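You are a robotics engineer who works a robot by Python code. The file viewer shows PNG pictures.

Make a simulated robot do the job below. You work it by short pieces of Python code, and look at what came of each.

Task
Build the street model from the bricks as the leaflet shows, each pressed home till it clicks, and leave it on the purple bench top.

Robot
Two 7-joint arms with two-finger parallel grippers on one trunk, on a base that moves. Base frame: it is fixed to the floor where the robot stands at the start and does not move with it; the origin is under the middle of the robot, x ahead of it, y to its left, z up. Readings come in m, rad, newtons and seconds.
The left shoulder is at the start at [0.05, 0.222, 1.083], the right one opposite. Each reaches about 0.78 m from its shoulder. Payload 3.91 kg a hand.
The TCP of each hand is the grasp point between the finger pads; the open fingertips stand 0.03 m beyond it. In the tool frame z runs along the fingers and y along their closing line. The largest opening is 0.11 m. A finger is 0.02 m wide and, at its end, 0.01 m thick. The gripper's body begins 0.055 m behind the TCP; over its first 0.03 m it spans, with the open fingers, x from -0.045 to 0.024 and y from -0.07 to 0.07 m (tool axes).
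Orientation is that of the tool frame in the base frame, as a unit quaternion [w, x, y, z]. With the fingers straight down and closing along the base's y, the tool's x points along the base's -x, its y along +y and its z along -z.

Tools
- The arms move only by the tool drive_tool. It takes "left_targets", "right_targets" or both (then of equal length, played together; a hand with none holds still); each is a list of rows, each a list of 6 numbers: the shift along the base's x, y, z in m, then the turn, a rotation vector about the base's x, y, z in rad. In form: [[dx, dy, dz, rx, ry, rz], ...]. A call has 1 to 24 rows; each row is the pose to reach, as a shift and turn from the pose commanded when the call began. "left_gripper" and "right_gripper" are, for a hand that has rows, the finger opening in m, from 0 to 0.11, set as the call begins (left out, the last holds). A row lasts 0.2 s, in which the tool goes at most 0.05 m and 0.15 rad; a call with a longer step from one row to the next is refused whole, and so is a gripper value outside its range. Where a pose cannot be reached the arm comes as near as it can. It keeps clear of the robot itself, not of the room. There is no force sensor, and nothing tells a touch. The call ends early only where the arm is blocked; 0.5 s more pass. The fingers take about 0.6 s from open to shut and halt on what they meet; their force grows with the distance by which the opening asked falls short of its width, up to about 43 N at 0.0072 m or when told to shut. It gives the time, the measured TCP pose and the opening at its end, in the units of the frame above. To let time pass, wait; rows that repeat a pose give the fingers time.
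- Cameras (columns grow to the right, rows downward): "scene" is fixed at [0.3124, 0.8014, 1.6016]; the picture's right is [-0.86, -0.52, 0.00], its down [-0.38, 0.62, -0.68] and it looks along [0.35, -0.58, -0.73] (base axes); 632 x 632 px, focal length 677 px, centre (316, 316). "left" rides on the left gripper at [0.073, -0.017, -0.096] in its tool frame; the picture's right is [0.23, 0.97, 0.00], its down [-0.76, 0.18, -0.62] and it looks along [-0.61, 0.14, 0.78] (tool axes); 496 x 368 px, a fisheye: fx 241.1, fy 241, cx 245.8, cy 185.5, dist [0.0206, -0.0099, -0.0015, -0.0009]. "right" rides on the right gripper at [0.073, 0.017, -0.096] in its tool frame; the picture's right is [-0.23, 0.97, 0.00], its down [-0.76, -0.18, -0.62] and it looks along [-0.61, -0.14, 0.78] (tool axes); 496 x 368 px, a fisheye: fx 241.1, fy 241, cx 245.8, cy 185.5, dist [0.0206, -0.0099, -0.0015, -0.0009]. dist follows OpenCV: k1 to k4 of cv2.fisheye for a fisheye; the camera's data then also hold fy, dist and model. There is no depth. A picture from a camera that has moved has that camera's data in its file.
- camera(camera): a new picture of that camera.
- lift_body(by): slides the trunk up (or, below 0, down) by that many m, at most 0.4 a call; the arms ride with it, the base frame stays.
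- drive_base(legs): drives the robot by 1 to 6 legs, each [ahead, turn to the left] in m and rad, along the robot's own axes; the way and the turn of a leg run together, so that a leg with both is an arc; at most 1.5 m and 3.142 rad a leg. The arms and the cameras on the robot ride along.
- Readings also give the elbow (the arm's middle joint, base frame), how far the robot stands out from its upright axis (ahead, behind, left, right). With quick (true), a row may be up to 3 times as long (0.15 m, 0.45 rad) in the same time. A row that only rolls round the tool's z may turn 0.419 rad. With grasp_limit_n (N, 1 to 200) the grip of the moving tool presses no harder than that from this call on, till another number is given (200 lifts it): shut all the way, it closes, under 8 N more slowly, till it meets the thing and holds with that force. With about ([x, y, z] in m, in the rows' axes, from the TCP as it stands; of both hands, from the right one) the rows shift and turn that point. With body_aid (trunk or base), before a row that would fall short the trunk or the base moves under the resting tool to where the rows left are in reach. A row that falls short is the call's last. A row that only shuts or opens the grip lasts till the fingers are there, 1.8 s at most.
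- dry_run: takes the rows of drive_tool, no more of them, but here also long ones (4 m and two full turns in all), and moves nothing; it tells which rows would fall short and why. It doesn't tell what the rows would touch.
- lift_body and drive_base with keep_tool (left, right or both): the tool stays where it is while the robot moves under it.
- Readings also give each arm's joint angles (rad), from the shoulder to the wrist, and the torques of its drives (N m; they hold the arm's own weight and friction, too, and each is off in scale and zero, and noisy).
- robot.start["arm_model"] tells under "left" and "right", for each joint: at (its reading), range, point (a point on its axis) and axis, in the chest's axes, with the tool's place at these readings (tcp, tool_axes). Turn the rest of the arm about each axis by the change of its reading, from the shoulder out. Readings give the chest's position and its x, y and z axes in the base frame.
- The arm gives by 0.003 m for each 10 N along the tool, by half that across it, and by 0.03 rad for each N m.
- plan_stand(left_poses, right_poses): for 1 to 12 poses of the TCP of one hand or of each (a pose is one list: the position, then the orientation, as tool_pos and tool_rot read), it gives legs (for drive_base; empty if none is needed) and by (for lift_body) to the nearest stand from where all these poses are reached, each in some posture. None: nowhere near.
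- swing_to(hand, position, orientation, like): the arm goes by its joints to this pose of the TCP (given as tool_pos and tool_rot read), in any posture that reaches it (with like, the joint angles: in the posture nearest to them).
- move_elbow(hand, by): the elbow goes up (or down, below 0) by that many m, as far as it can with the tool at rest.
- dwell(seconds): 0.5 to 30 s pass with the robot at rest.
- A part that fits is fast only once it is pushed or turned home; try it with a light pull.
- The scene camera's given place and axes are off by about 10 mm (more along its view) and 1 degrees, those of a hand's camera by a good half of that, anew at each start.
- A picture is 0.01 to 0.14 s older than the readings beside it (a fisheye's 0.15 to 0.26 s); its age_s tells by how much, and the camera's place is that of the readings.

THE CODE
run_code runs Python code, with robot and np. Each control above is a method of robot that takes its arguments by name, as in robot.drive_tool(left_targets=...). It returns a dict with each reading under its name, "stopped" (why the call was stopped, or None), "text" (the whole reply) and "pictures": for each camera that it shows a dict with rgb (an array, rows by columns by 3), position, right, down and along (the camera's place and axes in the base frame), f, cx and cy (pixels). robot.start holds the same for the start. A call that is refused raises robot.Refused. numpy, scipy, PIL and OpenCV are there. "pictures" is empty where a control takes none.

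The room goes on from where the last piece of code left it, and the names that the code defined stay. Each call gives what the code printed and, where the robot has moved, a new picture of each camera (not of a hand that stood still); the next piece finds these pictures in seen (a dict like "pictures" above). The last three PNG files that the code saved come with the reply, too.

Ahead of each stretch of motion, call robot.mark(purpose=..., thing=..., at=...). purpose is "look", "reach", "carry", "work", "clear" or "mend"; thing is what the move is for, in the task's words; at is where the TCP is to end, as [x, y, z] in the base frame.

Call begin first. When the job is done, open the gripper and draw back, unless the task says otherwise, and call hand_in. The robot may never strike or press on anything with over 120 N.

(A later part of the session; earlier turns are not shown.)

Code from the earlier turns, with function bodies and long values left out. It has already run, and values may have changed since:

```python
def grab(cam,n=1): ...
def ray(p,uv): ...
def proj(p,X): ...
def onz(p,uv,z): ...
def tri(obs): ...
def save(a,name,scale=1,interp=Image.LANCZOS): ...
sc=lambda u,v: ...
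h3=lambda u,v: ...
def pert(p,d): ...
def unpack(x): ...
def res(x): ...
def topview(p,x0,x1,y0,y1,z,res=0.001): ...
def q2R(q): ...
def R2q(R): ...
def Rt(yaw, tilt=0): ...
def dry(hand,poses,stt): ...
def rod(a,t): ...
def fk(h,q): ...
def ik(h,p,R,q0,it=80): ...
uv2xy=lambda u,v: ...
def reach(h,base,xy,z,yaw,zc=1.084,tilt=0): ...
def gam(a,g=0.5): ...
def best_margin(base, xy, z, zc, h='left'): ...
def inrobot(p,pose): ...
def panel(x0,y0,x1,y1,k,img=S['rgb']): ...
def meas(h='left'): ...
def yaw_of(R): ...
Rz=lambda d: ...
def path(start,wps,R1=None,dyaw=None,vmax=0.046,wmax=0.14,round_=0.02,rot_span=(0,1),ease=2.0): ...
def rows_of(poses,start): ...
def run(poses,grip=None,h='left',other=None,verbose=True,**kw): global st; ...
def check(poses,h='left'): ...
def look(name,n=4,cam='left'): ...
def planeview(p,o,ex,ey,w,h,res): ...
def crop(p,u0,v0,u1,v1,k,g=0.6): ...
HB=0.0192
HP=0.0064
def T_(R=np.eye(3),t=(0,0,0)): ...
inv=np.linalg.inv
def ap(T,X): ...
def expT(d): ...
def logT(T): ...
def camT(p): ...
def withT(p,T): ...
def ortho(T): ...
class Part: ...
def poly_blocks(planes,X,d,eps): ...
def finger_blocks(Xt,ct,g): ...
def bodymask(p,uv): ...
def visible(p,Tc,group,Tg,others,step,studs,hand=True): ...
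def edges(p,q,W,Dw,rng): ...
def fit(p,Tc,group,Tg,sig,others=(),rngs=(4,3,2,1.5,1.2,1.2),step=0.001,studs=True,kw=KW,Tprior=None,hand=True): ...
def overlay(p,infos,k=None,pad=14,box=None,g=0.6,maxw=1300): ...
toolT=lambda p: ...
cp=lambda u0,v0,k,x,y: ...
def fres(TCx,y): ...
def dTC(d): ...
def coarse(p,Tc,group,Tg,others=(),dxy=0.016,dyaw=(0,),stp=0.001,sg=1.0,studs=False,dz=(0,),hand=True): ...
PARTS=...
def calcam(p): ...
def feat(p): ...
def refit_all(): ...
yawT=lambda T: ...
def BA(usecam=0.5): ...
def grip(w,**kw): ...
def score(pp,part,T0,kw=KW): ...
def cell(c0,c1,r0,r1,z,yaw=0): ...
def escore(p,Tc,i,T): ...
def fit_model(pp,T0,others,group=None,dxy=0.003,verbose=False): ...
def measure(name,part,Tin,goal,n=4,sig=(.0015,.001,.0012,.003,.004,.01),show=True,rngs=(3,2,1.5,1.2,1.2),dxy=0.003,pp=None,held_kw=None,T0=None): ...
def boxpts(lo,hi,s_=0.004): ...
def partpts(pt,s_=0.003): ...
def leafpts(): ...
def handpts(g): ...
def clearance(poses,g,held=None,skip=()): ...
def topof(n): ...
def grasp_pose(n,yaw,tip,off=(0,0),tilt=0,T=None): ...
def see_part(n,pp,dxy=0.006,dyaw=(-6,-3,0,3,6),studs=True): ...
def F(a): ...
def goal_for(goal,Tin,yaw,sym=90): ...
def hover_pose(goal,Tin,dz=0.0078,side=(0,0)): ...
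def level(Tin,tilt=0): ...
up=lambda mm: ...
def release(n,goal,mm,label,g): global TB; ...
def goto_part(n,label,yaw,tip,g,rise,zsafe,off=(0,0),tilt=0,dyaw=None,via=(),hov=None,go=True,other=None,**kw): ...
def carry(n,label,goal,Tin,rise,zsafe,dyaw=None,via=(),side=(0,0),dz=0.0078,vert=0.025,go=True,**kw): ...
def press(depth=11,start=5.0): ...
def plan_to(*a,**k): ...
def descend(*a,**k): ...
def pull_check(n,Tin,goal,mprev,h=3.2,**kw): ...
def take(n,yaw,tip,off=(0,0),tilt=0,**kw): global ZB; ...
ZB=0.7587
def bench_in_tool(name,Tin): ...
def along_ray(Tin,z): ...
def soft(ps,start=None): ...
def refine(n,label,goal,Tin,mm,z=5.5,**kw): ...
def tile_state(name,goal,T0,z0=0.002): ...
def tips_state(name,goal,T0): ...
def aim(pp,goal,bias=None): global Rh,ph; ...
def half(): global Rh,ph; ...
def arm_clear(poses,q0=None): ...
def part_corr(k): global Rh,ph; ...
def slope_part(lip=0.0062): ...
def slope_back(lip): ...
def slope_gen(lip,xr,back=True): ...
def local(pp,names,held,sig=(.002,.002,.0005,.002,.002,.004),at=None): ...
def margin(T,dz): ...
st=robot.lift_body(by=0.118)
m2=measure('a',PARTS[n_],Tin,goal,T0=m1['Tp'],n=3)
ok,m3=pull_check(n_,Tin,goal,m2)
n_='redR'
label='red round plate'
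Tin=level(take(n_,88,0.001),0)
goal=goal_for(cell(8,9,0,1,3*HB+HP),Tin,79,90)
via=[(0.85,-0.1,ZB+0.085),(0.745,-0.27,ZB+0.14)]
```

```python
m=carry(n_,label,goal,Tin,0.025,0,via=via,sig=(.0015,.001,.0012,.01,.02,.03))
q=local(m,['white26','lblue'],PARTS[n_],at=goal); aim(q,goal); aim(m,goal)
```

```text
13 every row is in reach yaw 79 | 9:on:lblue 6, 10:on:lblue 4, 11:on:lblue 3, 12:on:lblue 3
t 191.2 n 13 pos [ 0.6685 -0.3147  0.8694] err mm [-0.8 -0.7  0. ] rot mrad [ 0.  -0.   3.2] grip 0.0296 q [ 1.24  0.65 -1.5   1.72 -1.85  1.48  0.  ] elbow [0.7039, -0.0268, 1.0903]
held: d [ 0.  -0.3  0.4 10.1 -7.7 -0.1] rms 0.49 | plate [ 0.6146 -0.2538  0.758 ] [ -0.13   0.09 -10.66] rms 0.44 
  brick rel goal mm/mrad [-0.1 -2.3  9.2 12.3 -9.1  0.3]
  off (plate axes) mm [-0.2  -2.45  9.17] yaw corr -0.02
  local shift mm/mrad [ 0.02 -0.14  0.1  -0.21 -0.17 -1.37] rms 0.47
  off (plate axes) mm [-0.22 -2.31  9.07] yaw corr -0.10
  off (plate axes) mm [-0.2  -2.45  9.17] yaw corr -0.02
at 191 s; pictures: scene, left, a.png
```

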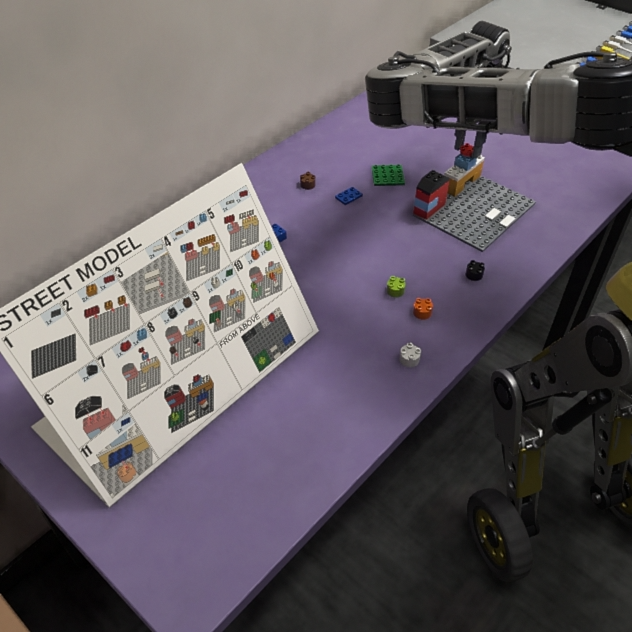

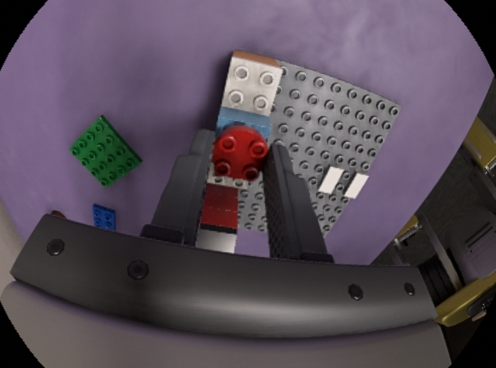

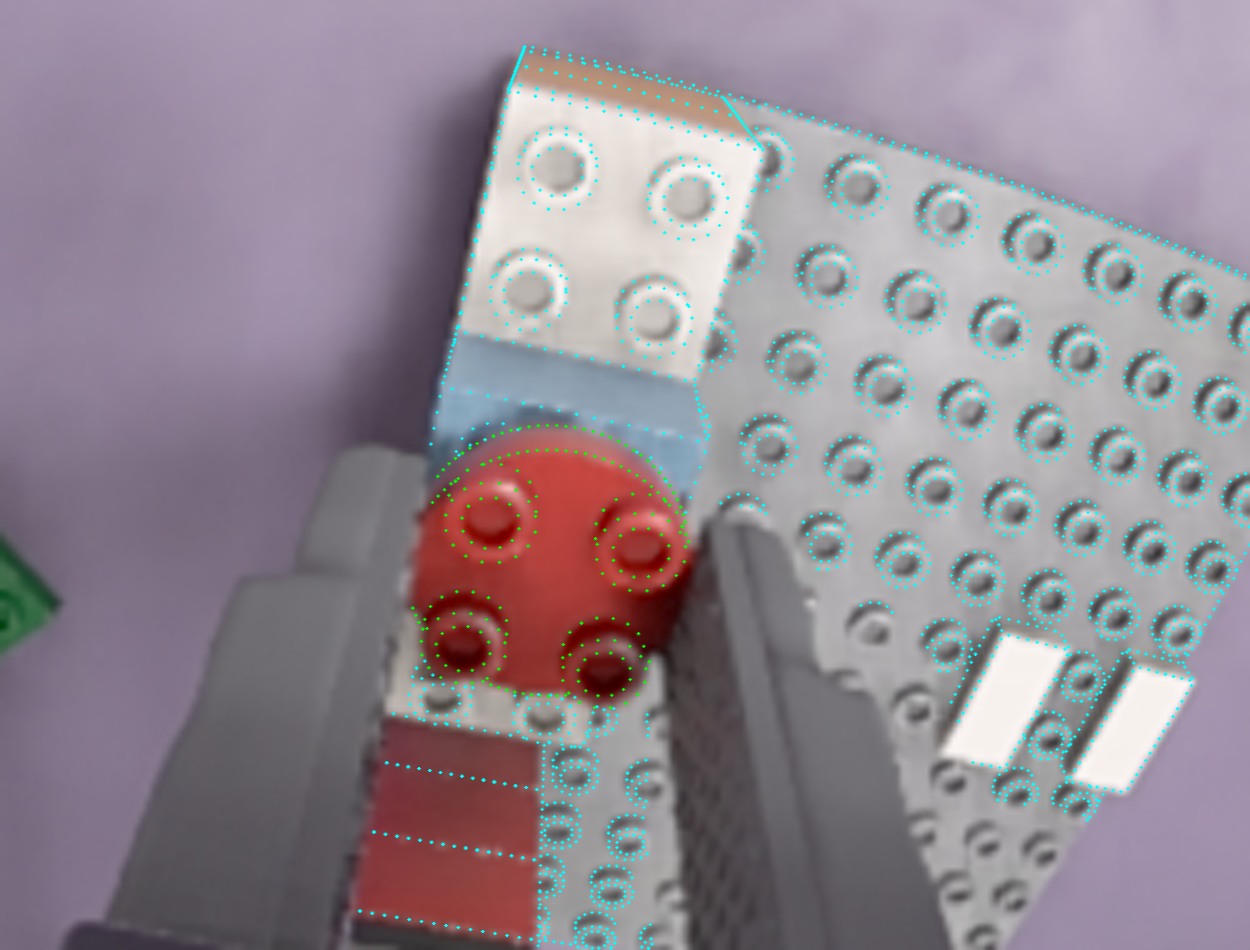

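```python
SIGR=(.0015,.001,.0012,.006,.01,.03)
m1,e,dy=refine(n_,label,goal,Tin,m,z=5.5,sig=SIGR)
q=local(m1,['white26','lblue'],PARTS[n_],at=goal); aim(q,goal); aim(m1,goal)
```

```text
t 191.9 n 3 pos [ 0.6708 -0.3126  0.8656] err mm [ 0.9 -1.  -0.1] rot mrad [ 0.  -0.   3.5] grip 0.0296 q [ 1.23  0.65 -1.5   1.72 -1.86  1.47 -0.  ] elbow [0.7043, -0.0243, 1.0895]
held: d [ 0.  -0.5  0.5  4.5 -1.6 -1.6] rms 0.48 | plate [ 0.6154 -0.2548  0.7581] [  0.08   0.1  -10.76] rms 0.43 
  brick rel goal mm/mrad [ 1.   1.2  5.6  3.1 -3.4  0.7]
  off (plate axes) mm [0.85 1.04 5.64] yaw corr -0.04
  local shift mm/mrad [ 0.03 -0.29  0.44  1.28 -0.04 -0.51] rms 0.40
  off (plate axes) mm [0.82 1.33 5.2 ] yaw corr -0.07
  off (plate axes) mm [0.85 1.04 5.64] yaw corr -0.04
at 192 s; pictures: scene, left, a.png
```

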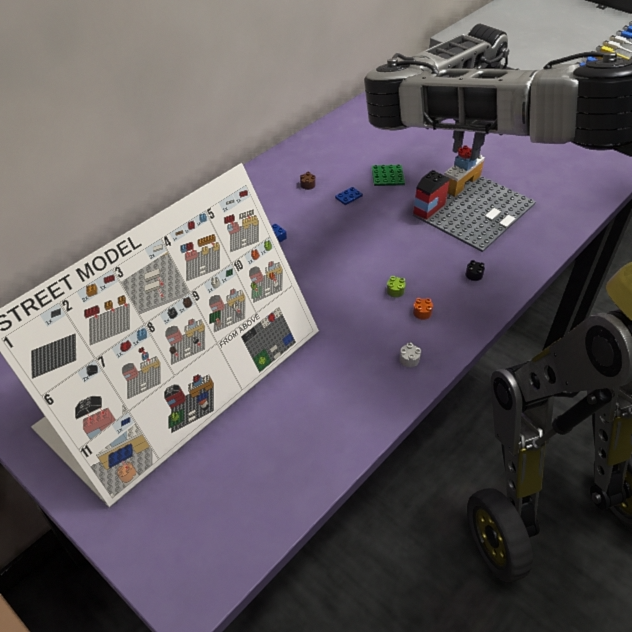

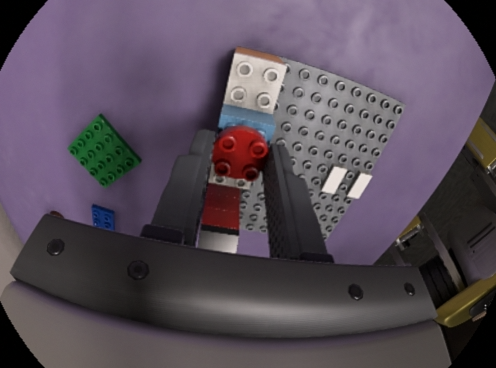

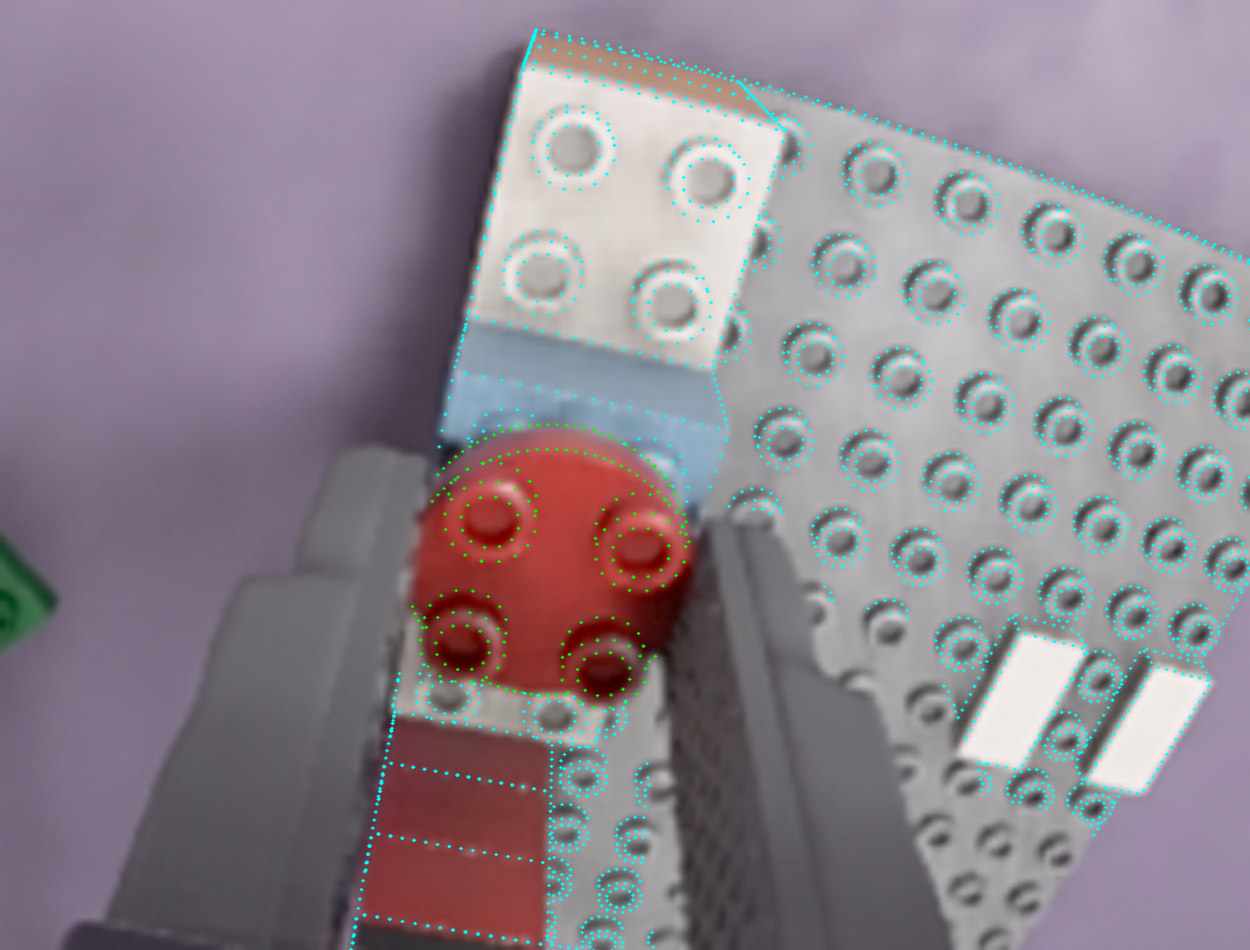

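```python
part_corr(0.7)
run([up(5.4),up(5.2)]); m1=measure('a',PARTS[n_],Tin,goal,T0=m1['Tp'],sig=SIGR); 
q=local(m1,['white26','lblue'],PARTS[n_],at=goal); aim(q,goal); e,dy=aim(m1,goal)
```

```text
t 192.4 n 2 pos [ 0.6705 -0.3128  0.8658] err mm [ 1.3 -0.6  0.6] rot mrad [ 0. -0.  4.] grip 0.0296 q [ 1.23  0.65 -1.5   1.72 -1.86  1.47 -0.  ] elbow [0.7051, -0.0257, 1.0937]
held: d [ 0.  -0.4  0.4  4.6 -2.4 -0.6] rms 0.52 | plate [ 0.6153 -0.2546  0.7589] [  0.03   0.11 -10.76] rms 0.44 
  brick rel goal mm/mrad [ 0.9  0.9  5.   4.1 -4.2  1.6]
  local shift mm/mrad [ 0.03 -0.3   0.39  1.51  0.08 -1.4 ] rms 0.42
  off (plate axes) mm [0.7  0.98 4.58] yaw corr -0.17
  off (plate axes) mm [0.73 0.67 4.97] yaw corr -0.09
at 192 s; pictures: scene, a.png
```

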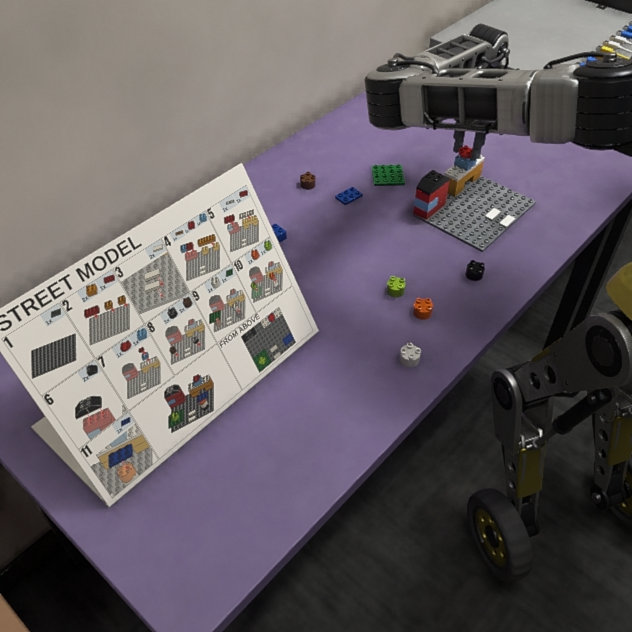

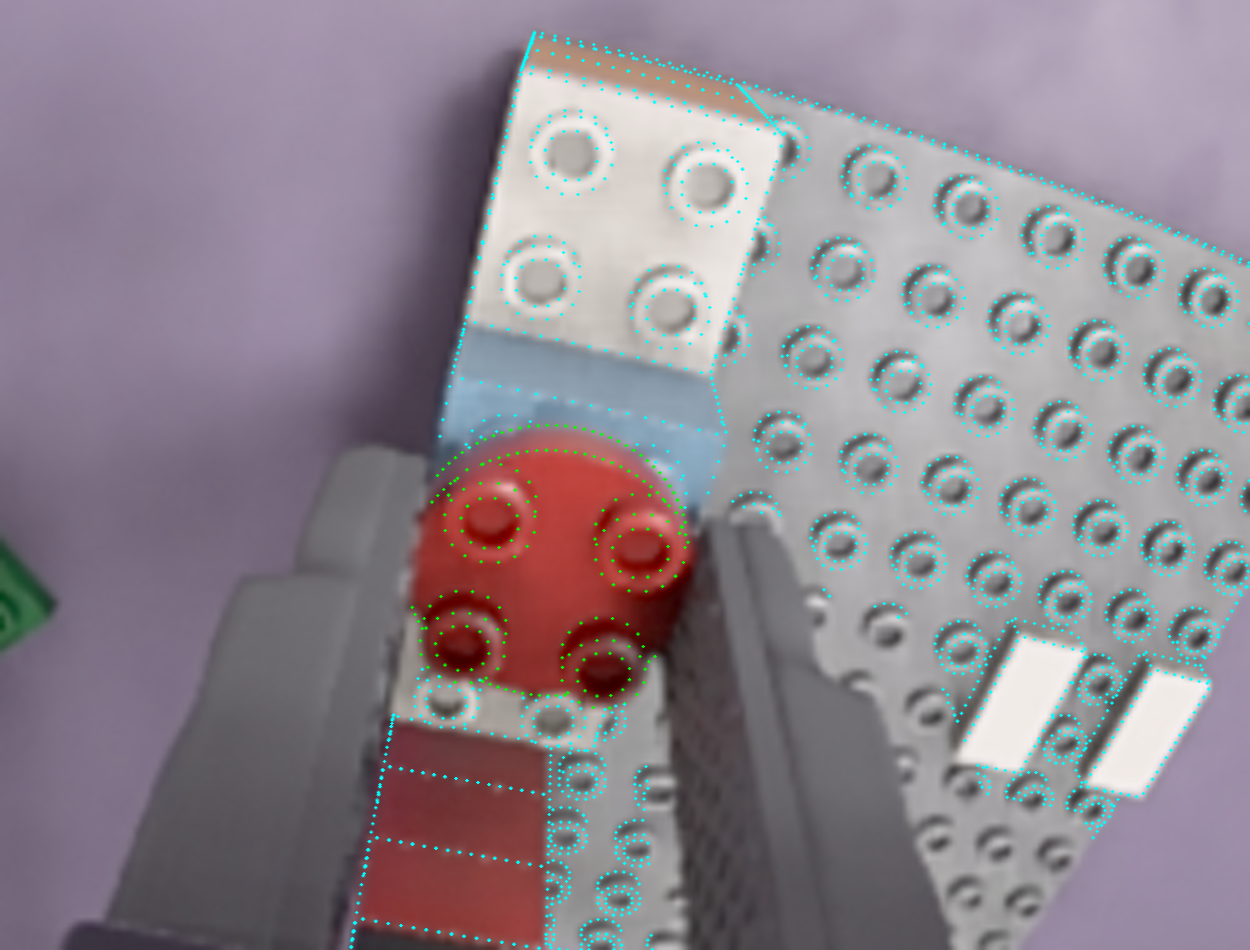

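```python
part_corr(0.65); press(11)
m2=measure('a',PARTS[n_],Tin,goal,T0=m1['Tp'],n=3,sig=(.0015,.001,.002,.01,.02,.03))
```

```text
t 194.1 n 8 pos [ 0.6692 -0.3126  0.8624] err mm [ 0.5 -0.  13.1] rot mrad [ 1.3 -1.5  3.8] grip 0.0296 q [ 1.22  0.64 -1.51  1.7  -1.87  1.46 -0.01] elbow [0.7017, -0.0251, 1.0867]
  torques [5.04, -0.35, 1.04, -0.12, -0.44, -1.02, 0.08]
held: d [ 0.1 -0.6  0.7  9.1 -7.1 -0.3] rms 0.47 | plate [ 0.615  -0.2535  0.7608] [  0.12   0.21 -10.83] rms 0.43 
  brick rel goal mm/mrad [ -0.   -0.2   0.1   8.5 -12.1   1.9]
at 194 s; pictures: scene, left, a.png
```

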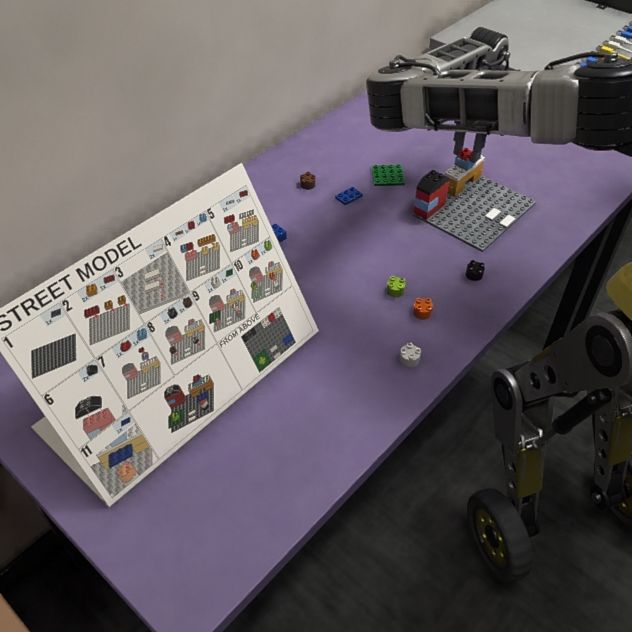

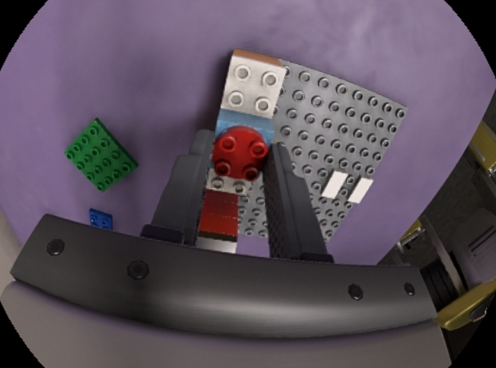

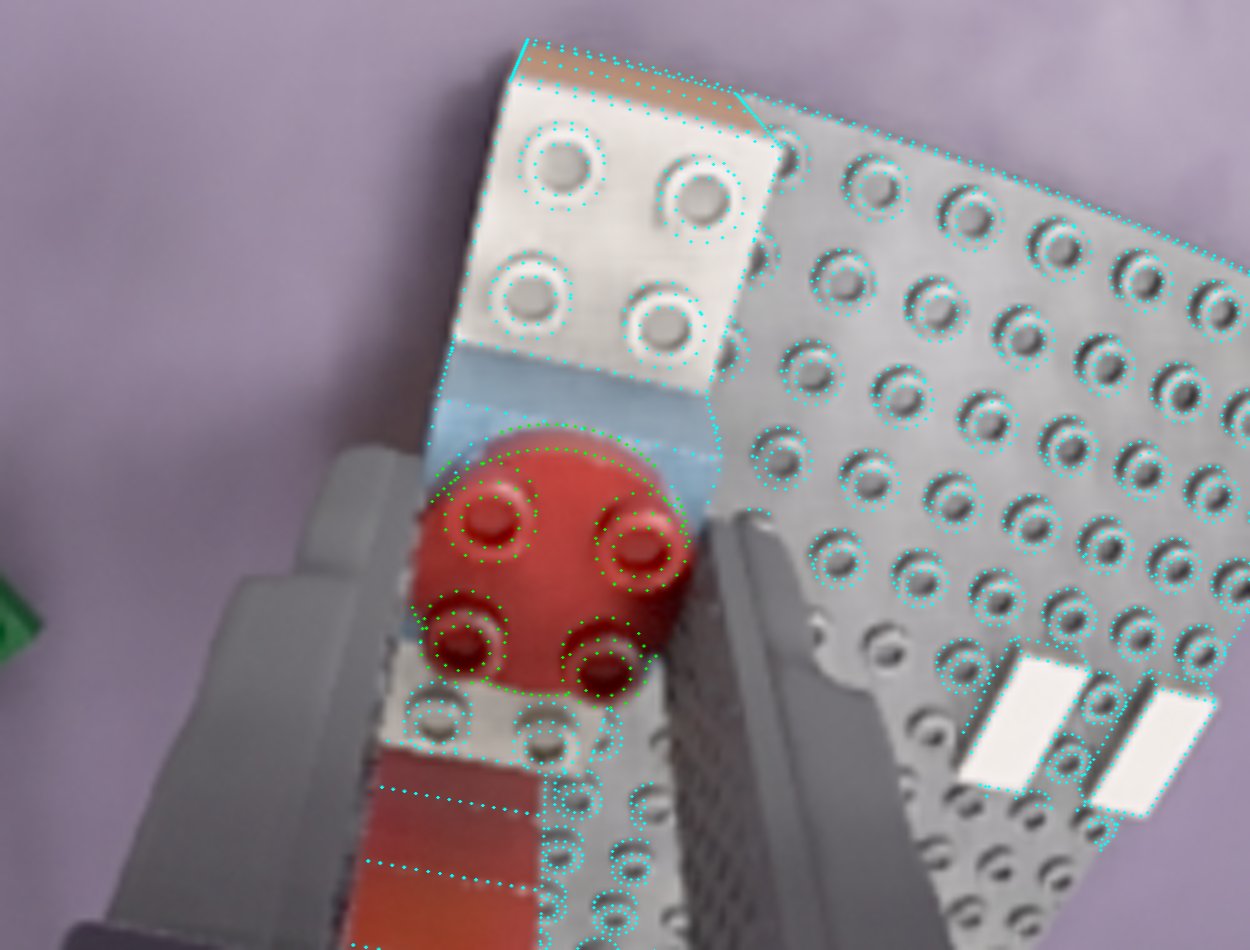

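```python
for mm_ in (m1,m2): print('tool over plate',(inv(mm_['Tp'])@toolT(mm_))[:3,3].round(4))
ok,m3=pull_check(n_,Tin,goal,m2,h=4.2,sig=(.0015,.001,.002,.01,.02,.03))
print('tool over plate',(inv(m3['Tp'])@toolT(m3))[:3,3].round(4))
save(overlay(m3,[m3['ib'],m3['ip']],k=5,box=(130,40,380,230)),'a.png')
```

```text
tool over plate [ 0.0649 -0.0468  0.1071]
tool over plate [ 0.0639 -0.0477  0.1019]
t 195.1 n 4 pos [ 0.6701 -0.3109  0.8643] err mm [ 1.4  1.7 -0.2] rot mrad [-4.4 -1.   6.6] grip 0.0296 q [ 1.23  0.65 -1.5   1.72 -1.86  1.47 -0.  ] elbow [0.7009, -0.0271, 1.0892]
held: d [  0.2  -0.6   0.7   8.3 -14.4  -2.7] rms 0.49 | plate [ 0.616  -0.2529  0.7624] [ -0.32  -0.11 -10.66] rms 0.44 
  brick rel goal mm/mrad [  0.1  -0.   -0.4   9.9 -14.3  -0.7]
  gap change in the pull -0.45 mm, hand rose 1.9
tool over plate [ 0.0641 -0.0476  0.1015]
at 195 s; pictures: scene, left, a.png
```

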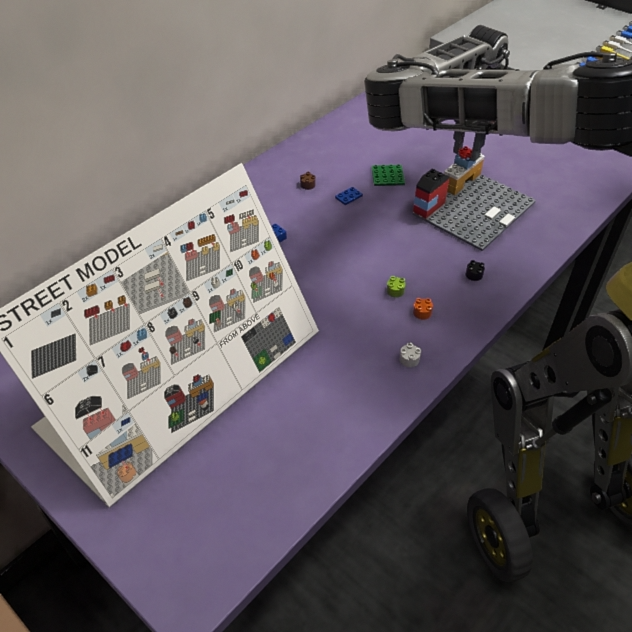

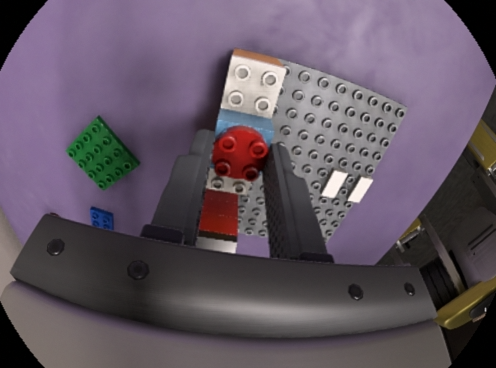

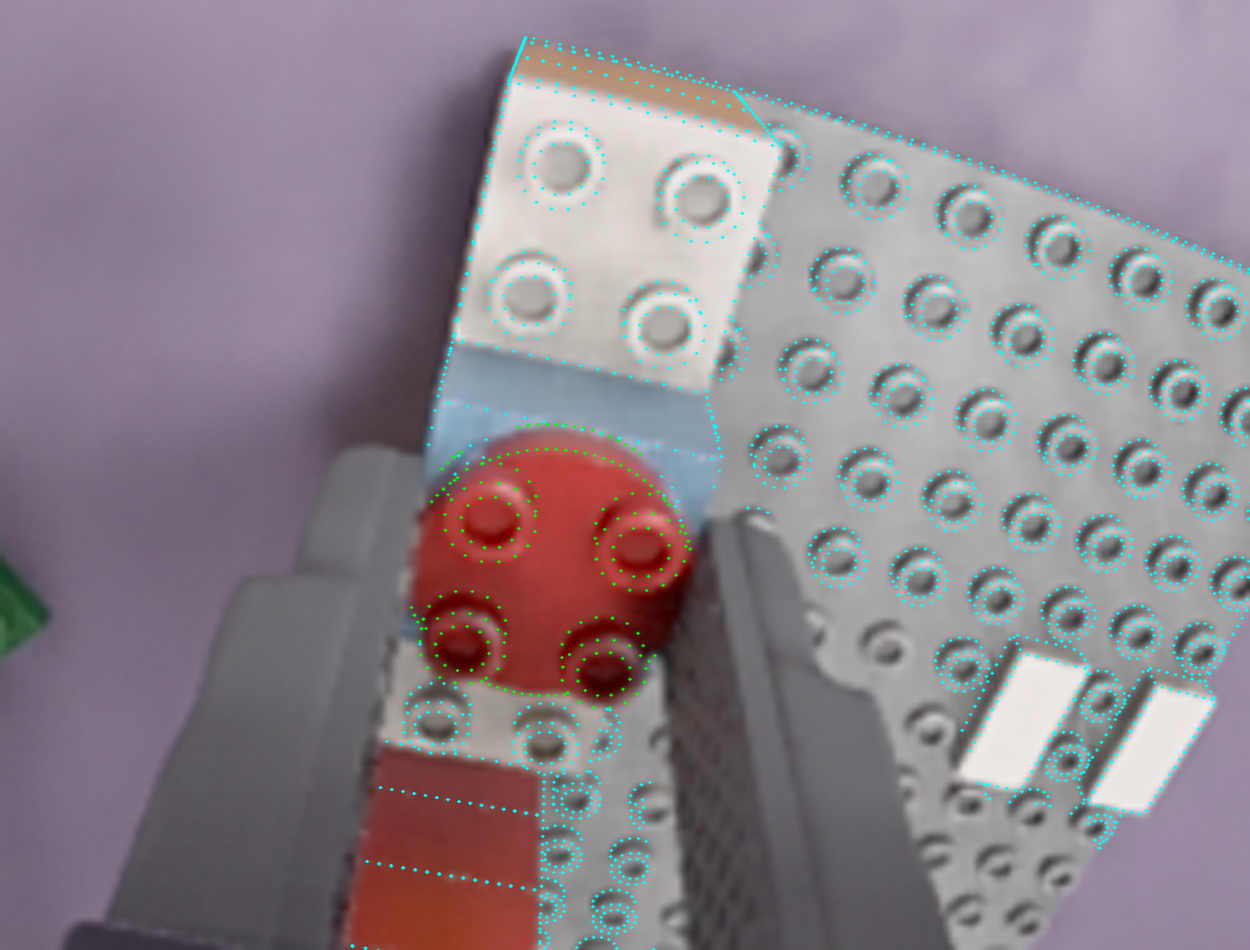

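```python
release(n_,goal,m3,label,0.052)
for tl in (-10,-13):
    goto_part('black','black round brick',5,0.0085,0.052,0.028,0,tilt=tl,via=[(0.62,-0.27,ZB+0.13),(0.565,-0.12,ZB+0.085)],go=False)
```

```text
t 195.6 n 1 pos [ 0.6697 -0.3119  0.8609] err mm [1.  0.7 0.4] rot mrad [ 0.  -0.   7.9] grip 0.0296 q [ 1.22  0.65 -1.51  1.71 -1.87  1.46 -0.  ] elbow [0.7003, -0.0285, 1.0858]
t 196.2 n 1 pos [ 0.6697 -0.3129  0.8611] err mm [ 1.  -0.3  0.6] rot mrad [-2.8  0.3  7.9] grip 0.0516 q [ 1.22  0.65 -1.51  1.71 -1.87  1.46 -0.  ] elbow [0.705, -0.0267, 1.0877]
14 every row is in reach | 0:on:redR 8, 1:on:redR 16, 2:on:redR 18, 3:on:redR 19, 11:black 15, 12:black 15, 13:black 15, 14:black 10
14 every row is in reach | 0:on:redR 8, 1:on:redR 16, 2:on:redR 18, 3:on:redR 19, 11:black 14, 12:black 14, 13:black 14, 14:black 10
at 196 s; pictures: scene, left
```

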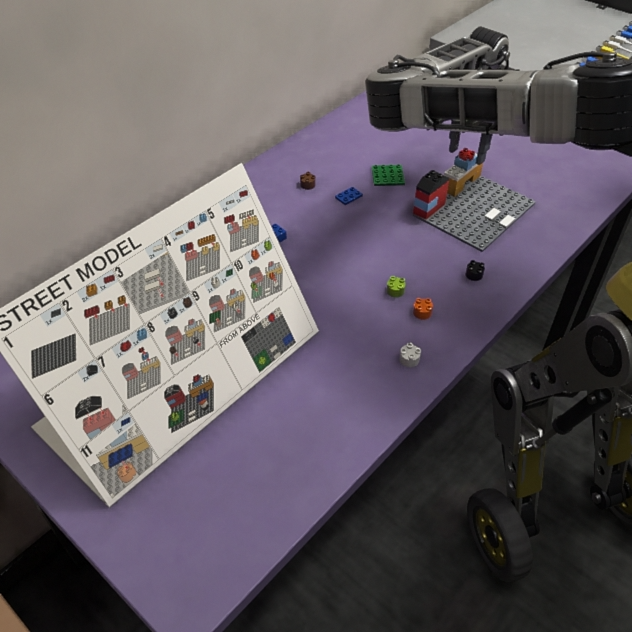

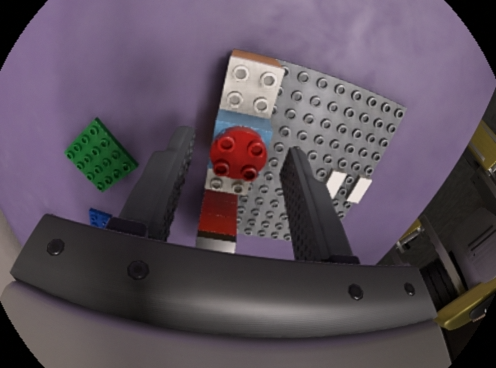

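```python
pp=goto_part('black','black round brick',5,0.009,0.052,0.034,0,tilt=-10,via=[(0.62,-0.27,ZB+0.136),(0.565,-0.12,ZB+0.085)],dyaw=None)
```

```text
14 every row is in reach | 0:on:redR 9, 1:on:redR 19, 11:black 15, 12:black 15, 13:black 15, 14:black 10
t 199.1 n 14 pos [ 0.5503 -0.08    0.8232] err mm [0.9 0.1 0.3] rot mrad [-0.1 -0.1  1.9] grip 0.0516 q [ 0.99  1.39 -1.75  2.42 -2.06  1.13 -1.26] elbow [0.6475, 0.1809, 1.1301]
black [ 0.5444 -0.0812  0.7579] yaw 6.8 rms 0.36 moved mm [ 0.2 -0.7  0.5]
at 199 s; pictures: scene, left, a.png
```

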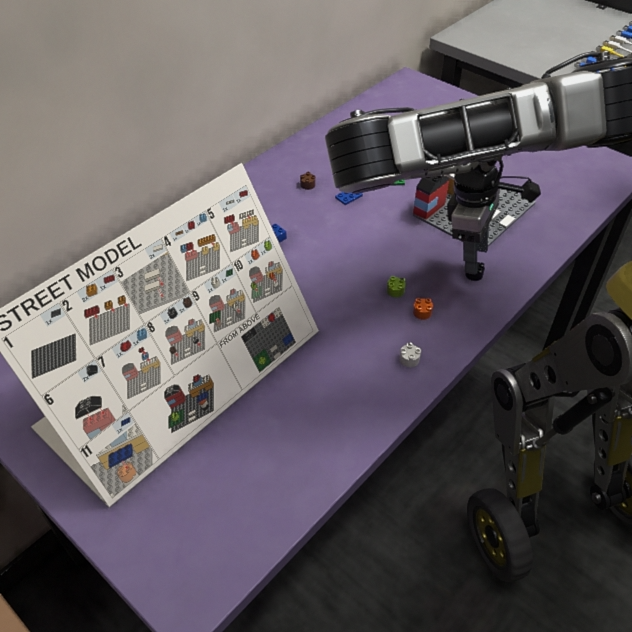

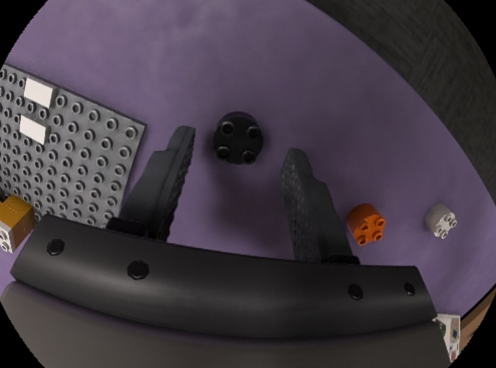

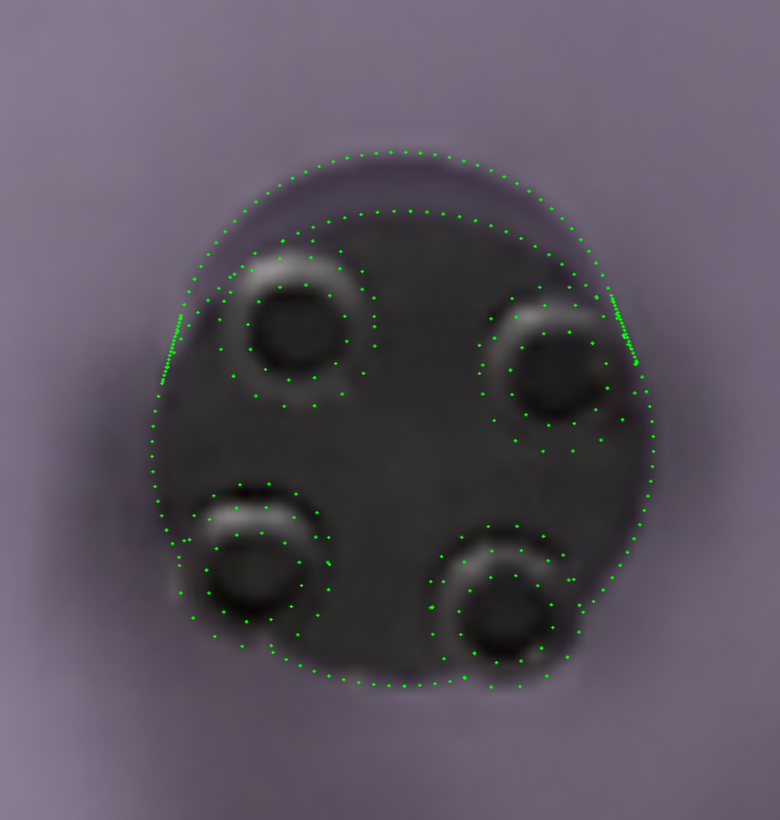

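```python
n_='black'; label='black round brick'
Tin=level(take(n_,5,0.009,tilt=-10),-10)
print(Tin.round(4))
for yw in (-11,79):
    goal=goal_for(cell(9,10,7,8,0),Tin,yw,90)
    carry(n_,label,goal,Tin,0.03,ZB+0.075,go=False)
```

```text
t 200.0 n 4 pos [ 0.5498 -0.0797  0.7965] err mm [1.1 1.  0.3] rot mrad [-0.3  1.9 -1.5] grip 0.0516 q [ 0.93  1.34 -1.78  2.36 -2.14  1.07 -1.22] elbow [0.653, 0.1661, 1.1179]
t 201.0 n 1 pos [ 0.5498 -0.0796  0.7964] err mm [1.1 1.1 0.2] rot mrad [-0.3  1.9 -1.5] grip 0.0297 q [ 0.93  1.34 -1.78  2.36 -2.14  1.07 -1.22] elbow [0.653, 0.1661, 1.1179]
open: in tool [-2.  -0.2 39.1] ideal [-1.6  0.  38.9] z 0.7576 rms 0.43
shut: in tool [-2.1 -0.  38.7] d [ 0.2 -0.   0.4 -1.  -1.3  1.7] rms 0.38
[[-9.848e-01  5.200e-03  1.736e-01 -2.100e-03]
 [ 5.300e-03  1.000e+00  0.000e+00 -0.000e+00]
 [-1.736e-01  9.000e-04 -9.848e-01  3.870e-02]
 [ 0.000e+00  0.000e+00  0.000e+00  1.000e+00]]
11 every row is in reach yaw -11 | 6:on:base 19, 7:on:base 6, 8:on:base 4, 9:on:base 3, 10:on:base 3
15 every row is in reach yaw 79 | 10:on:base 19, 11:on:base 6, 12:on:base 4, 13:on:base 3, 14:on:base 3
at 201 s; pictures: scene, left, grasp.png
```

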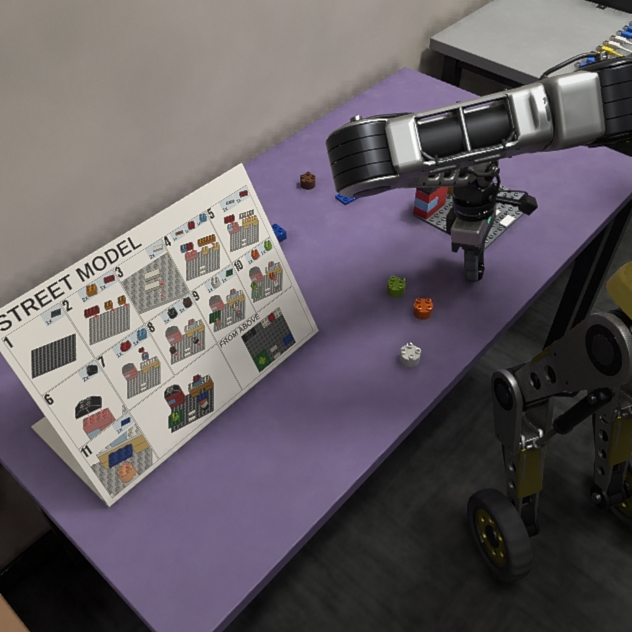

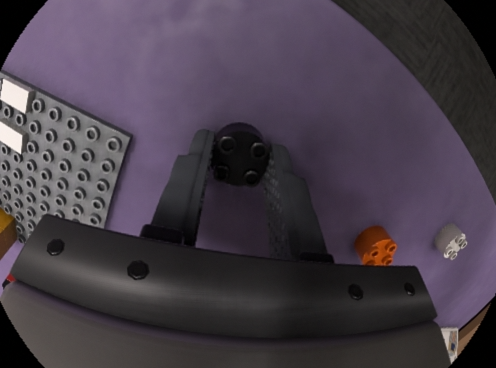

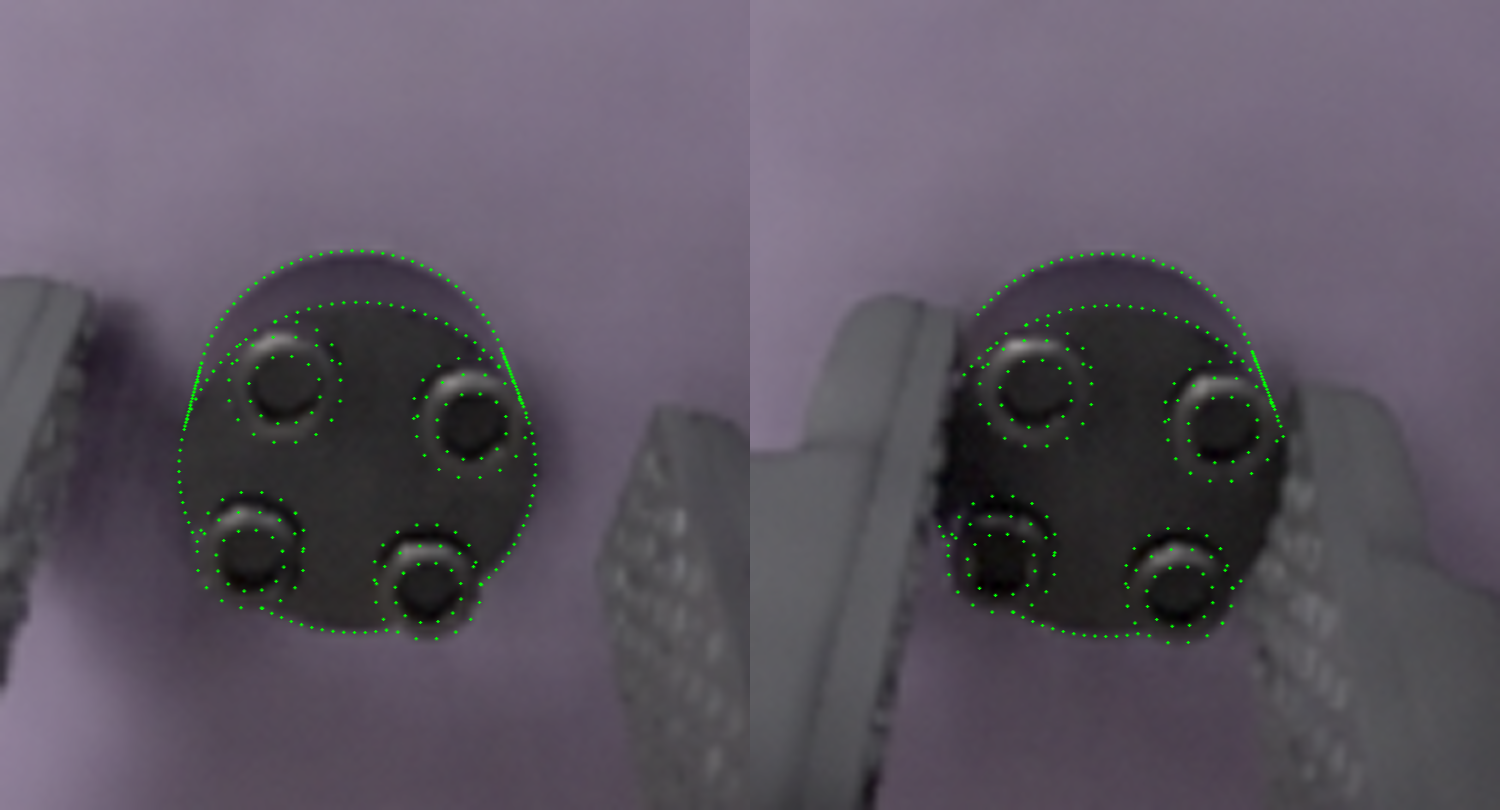

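```python
goal=goal_for(cell(9,10,7,8,0),Tin,-11,90)
m=carry(n_,label,goal,Tin,0.03,ZB+0.075,sig=SIGR)
```

```text
11 every row is in reach yaw -11 | 6:on:base 19, 7:on:base 6, 8:on:base 4, 9:on:base 3, 10:on:base 3
t 203.3 n 11 pos [ 0.5619 -0.3078  0.8118] err mm [ 0.3 -0.1  0.1] rot mrad [ 1.7 -1.7  6.2] grip 0.0297 q [ 1.16  0.56 -1.65  1.81 -1.82  1.34 -1.38] elbow [0.6929, -0.0509, 1.0625]
held: d [-0.4  0.1  0.5  2.   1.8 -2.2] rms 0.41 | plate [ 0.615  -0.2537  0.7583] [  0.09  -0.1  -10.69] rms 0.43 
  brick rel goal mm/mrad [0.9 1.2 9.3 2.5 2.1 4.6]
  off (plate axes) mm [0.69 1.33 9.3 ] yaw corr -0.26
at 203 s; pictures: scene, left, a.png
```

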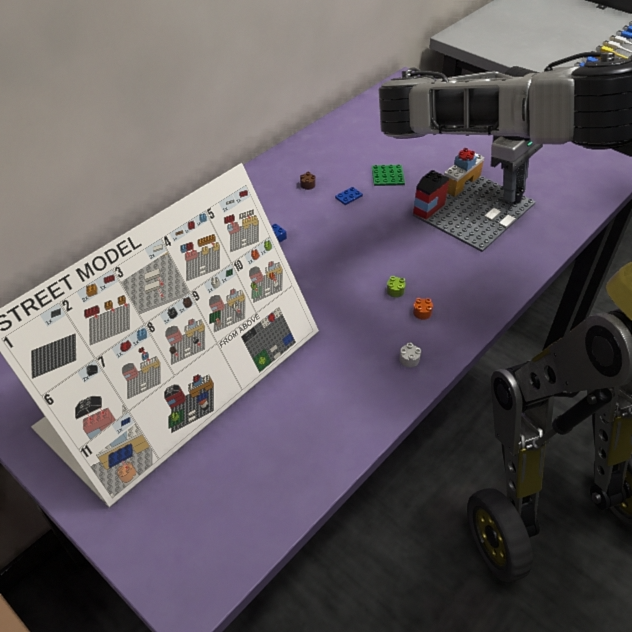

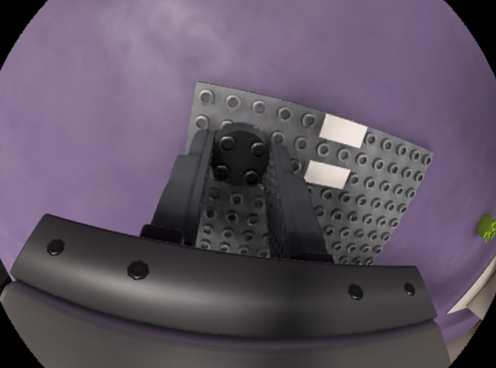

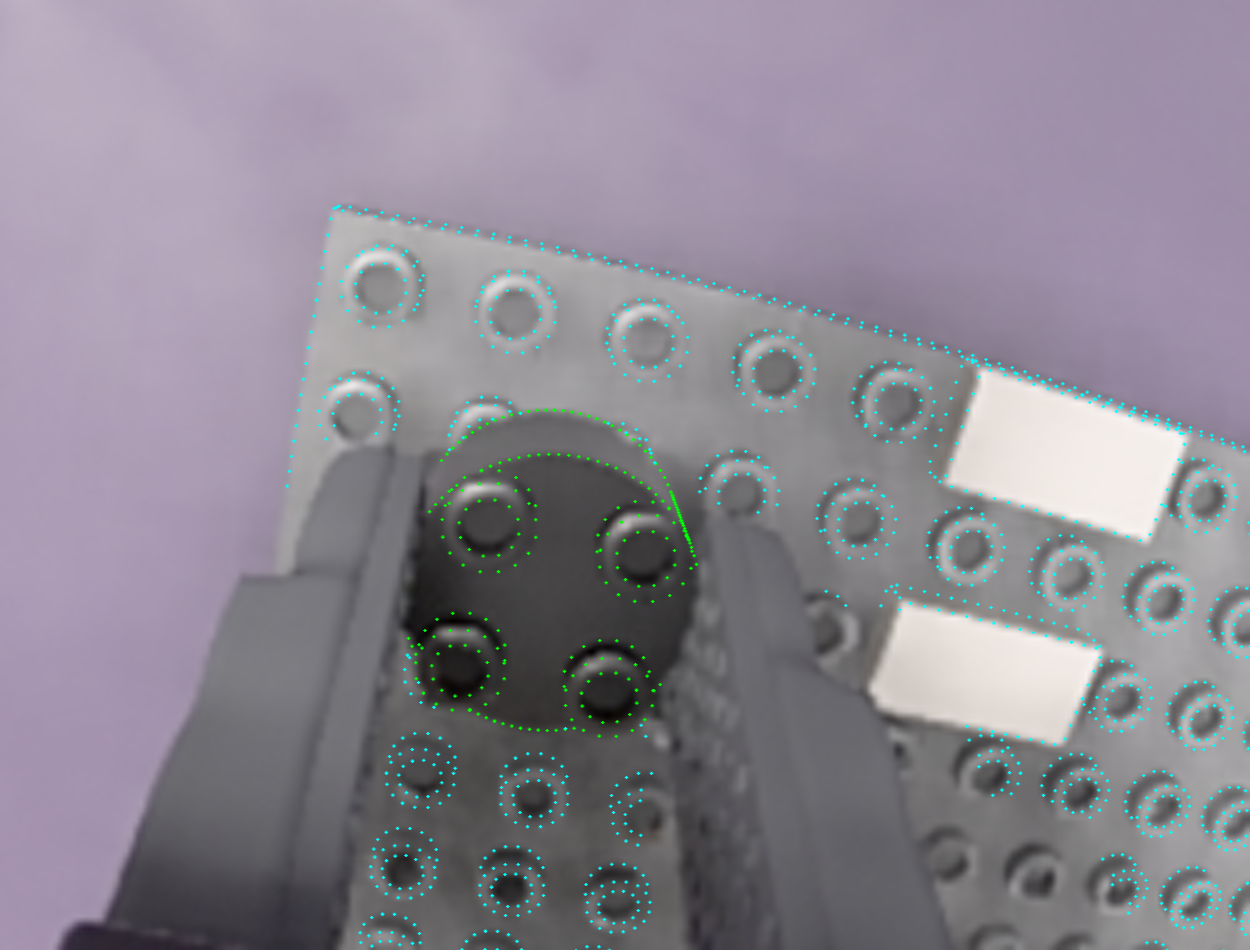

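```python
part_corr(0.9)
m1,e,dy=refine(n_,label,goal,Tin,m,z=5.6,sig=SIGR)
```

```text
t 204.0 n 3 pos [ 0.5614 -0.3087  0.8089] err mm [0.6 0.1 0.9] rot mrad [ 2.7 -3.8  0.2] grip 0.0297 q [ 1.15  0.55 -1.66  1.8  -1.82  1.34 -1.39] elbow [0.6891, -0.0487, 1.063]
held: d [-0.2  0.3  0.3  2.4 -0.8 -0.6] rms 0.40 | plate [ 0.6159 -0.2543  0.7595] [  0.12  -0.21 -10.78] rms 0.43 
  brick rel goal mm/mrad [-0.   0.8  5.   3.6 -0.4 -2.4]
  off (plate axes) mm [-0.24  0.9   5.04] yaw corr 0.14
at 204 s; pictures: scene, left, a.png
```

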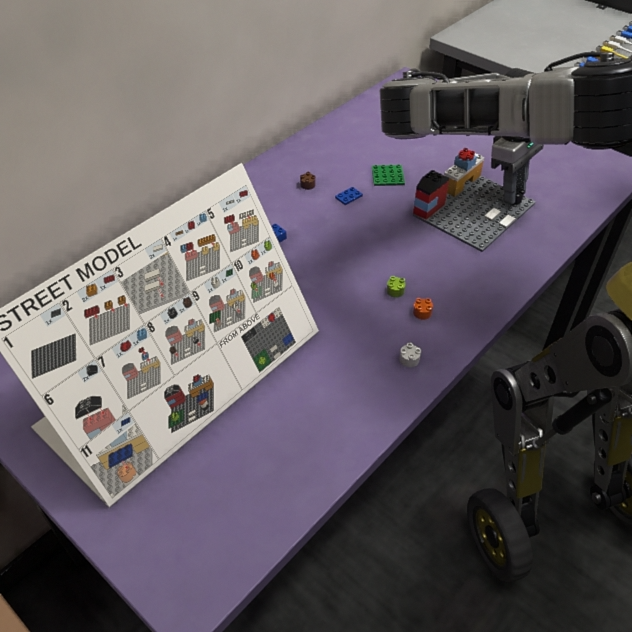

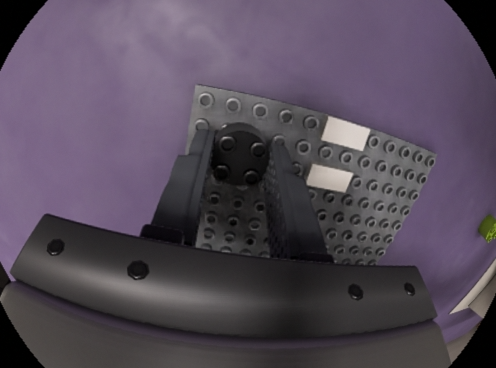

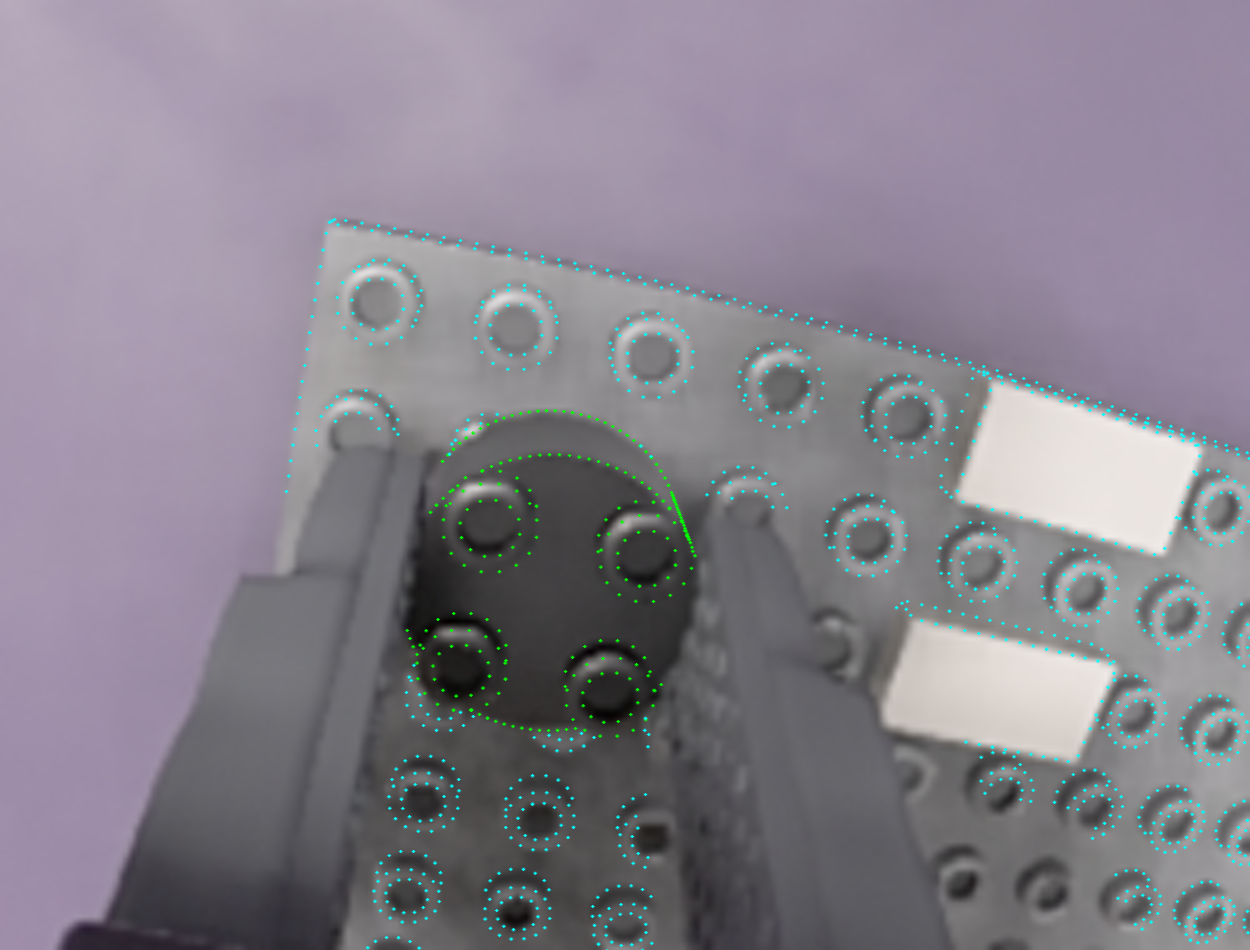

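```python
part_corr(0.9); press(11)
m2=measure('a',PARTS[n_],Tin,goal,T0=m1['Tp'],n=3,sig=(.0015,.001,.002,.01,.02,.03))
```

```text
t 205.7 n 8 pos [ 0.5625 -0.3101  0.8035] err mm [ 1.7 -0.5 11.6] rot mrad [ 1.  -1.7  0.2] grip 0.0298 q [ 1.14  0.54 -1.66  1.77 -1.83  1.32 -1.4 ] elbow [0.6853, -0.0521, 1.0602]
  torques [5.94, 0.03, 1.28, -0.37, -1.36, -1.3, -0.03]
held: d [ 0.1  0.1 -0.2 -2.1 -7.6 -1.3] rms 0.45 | plate [ 0.6166 -0.2551  0.7599] [  0.11  -0.22 -10.68] rms 0.43 
  brick rel goal mm/mrad [ 0.6  0.1 -1.2 -2.8 -5.2 -2.8]
at 206 s; pictures: scene, left, a.png
```

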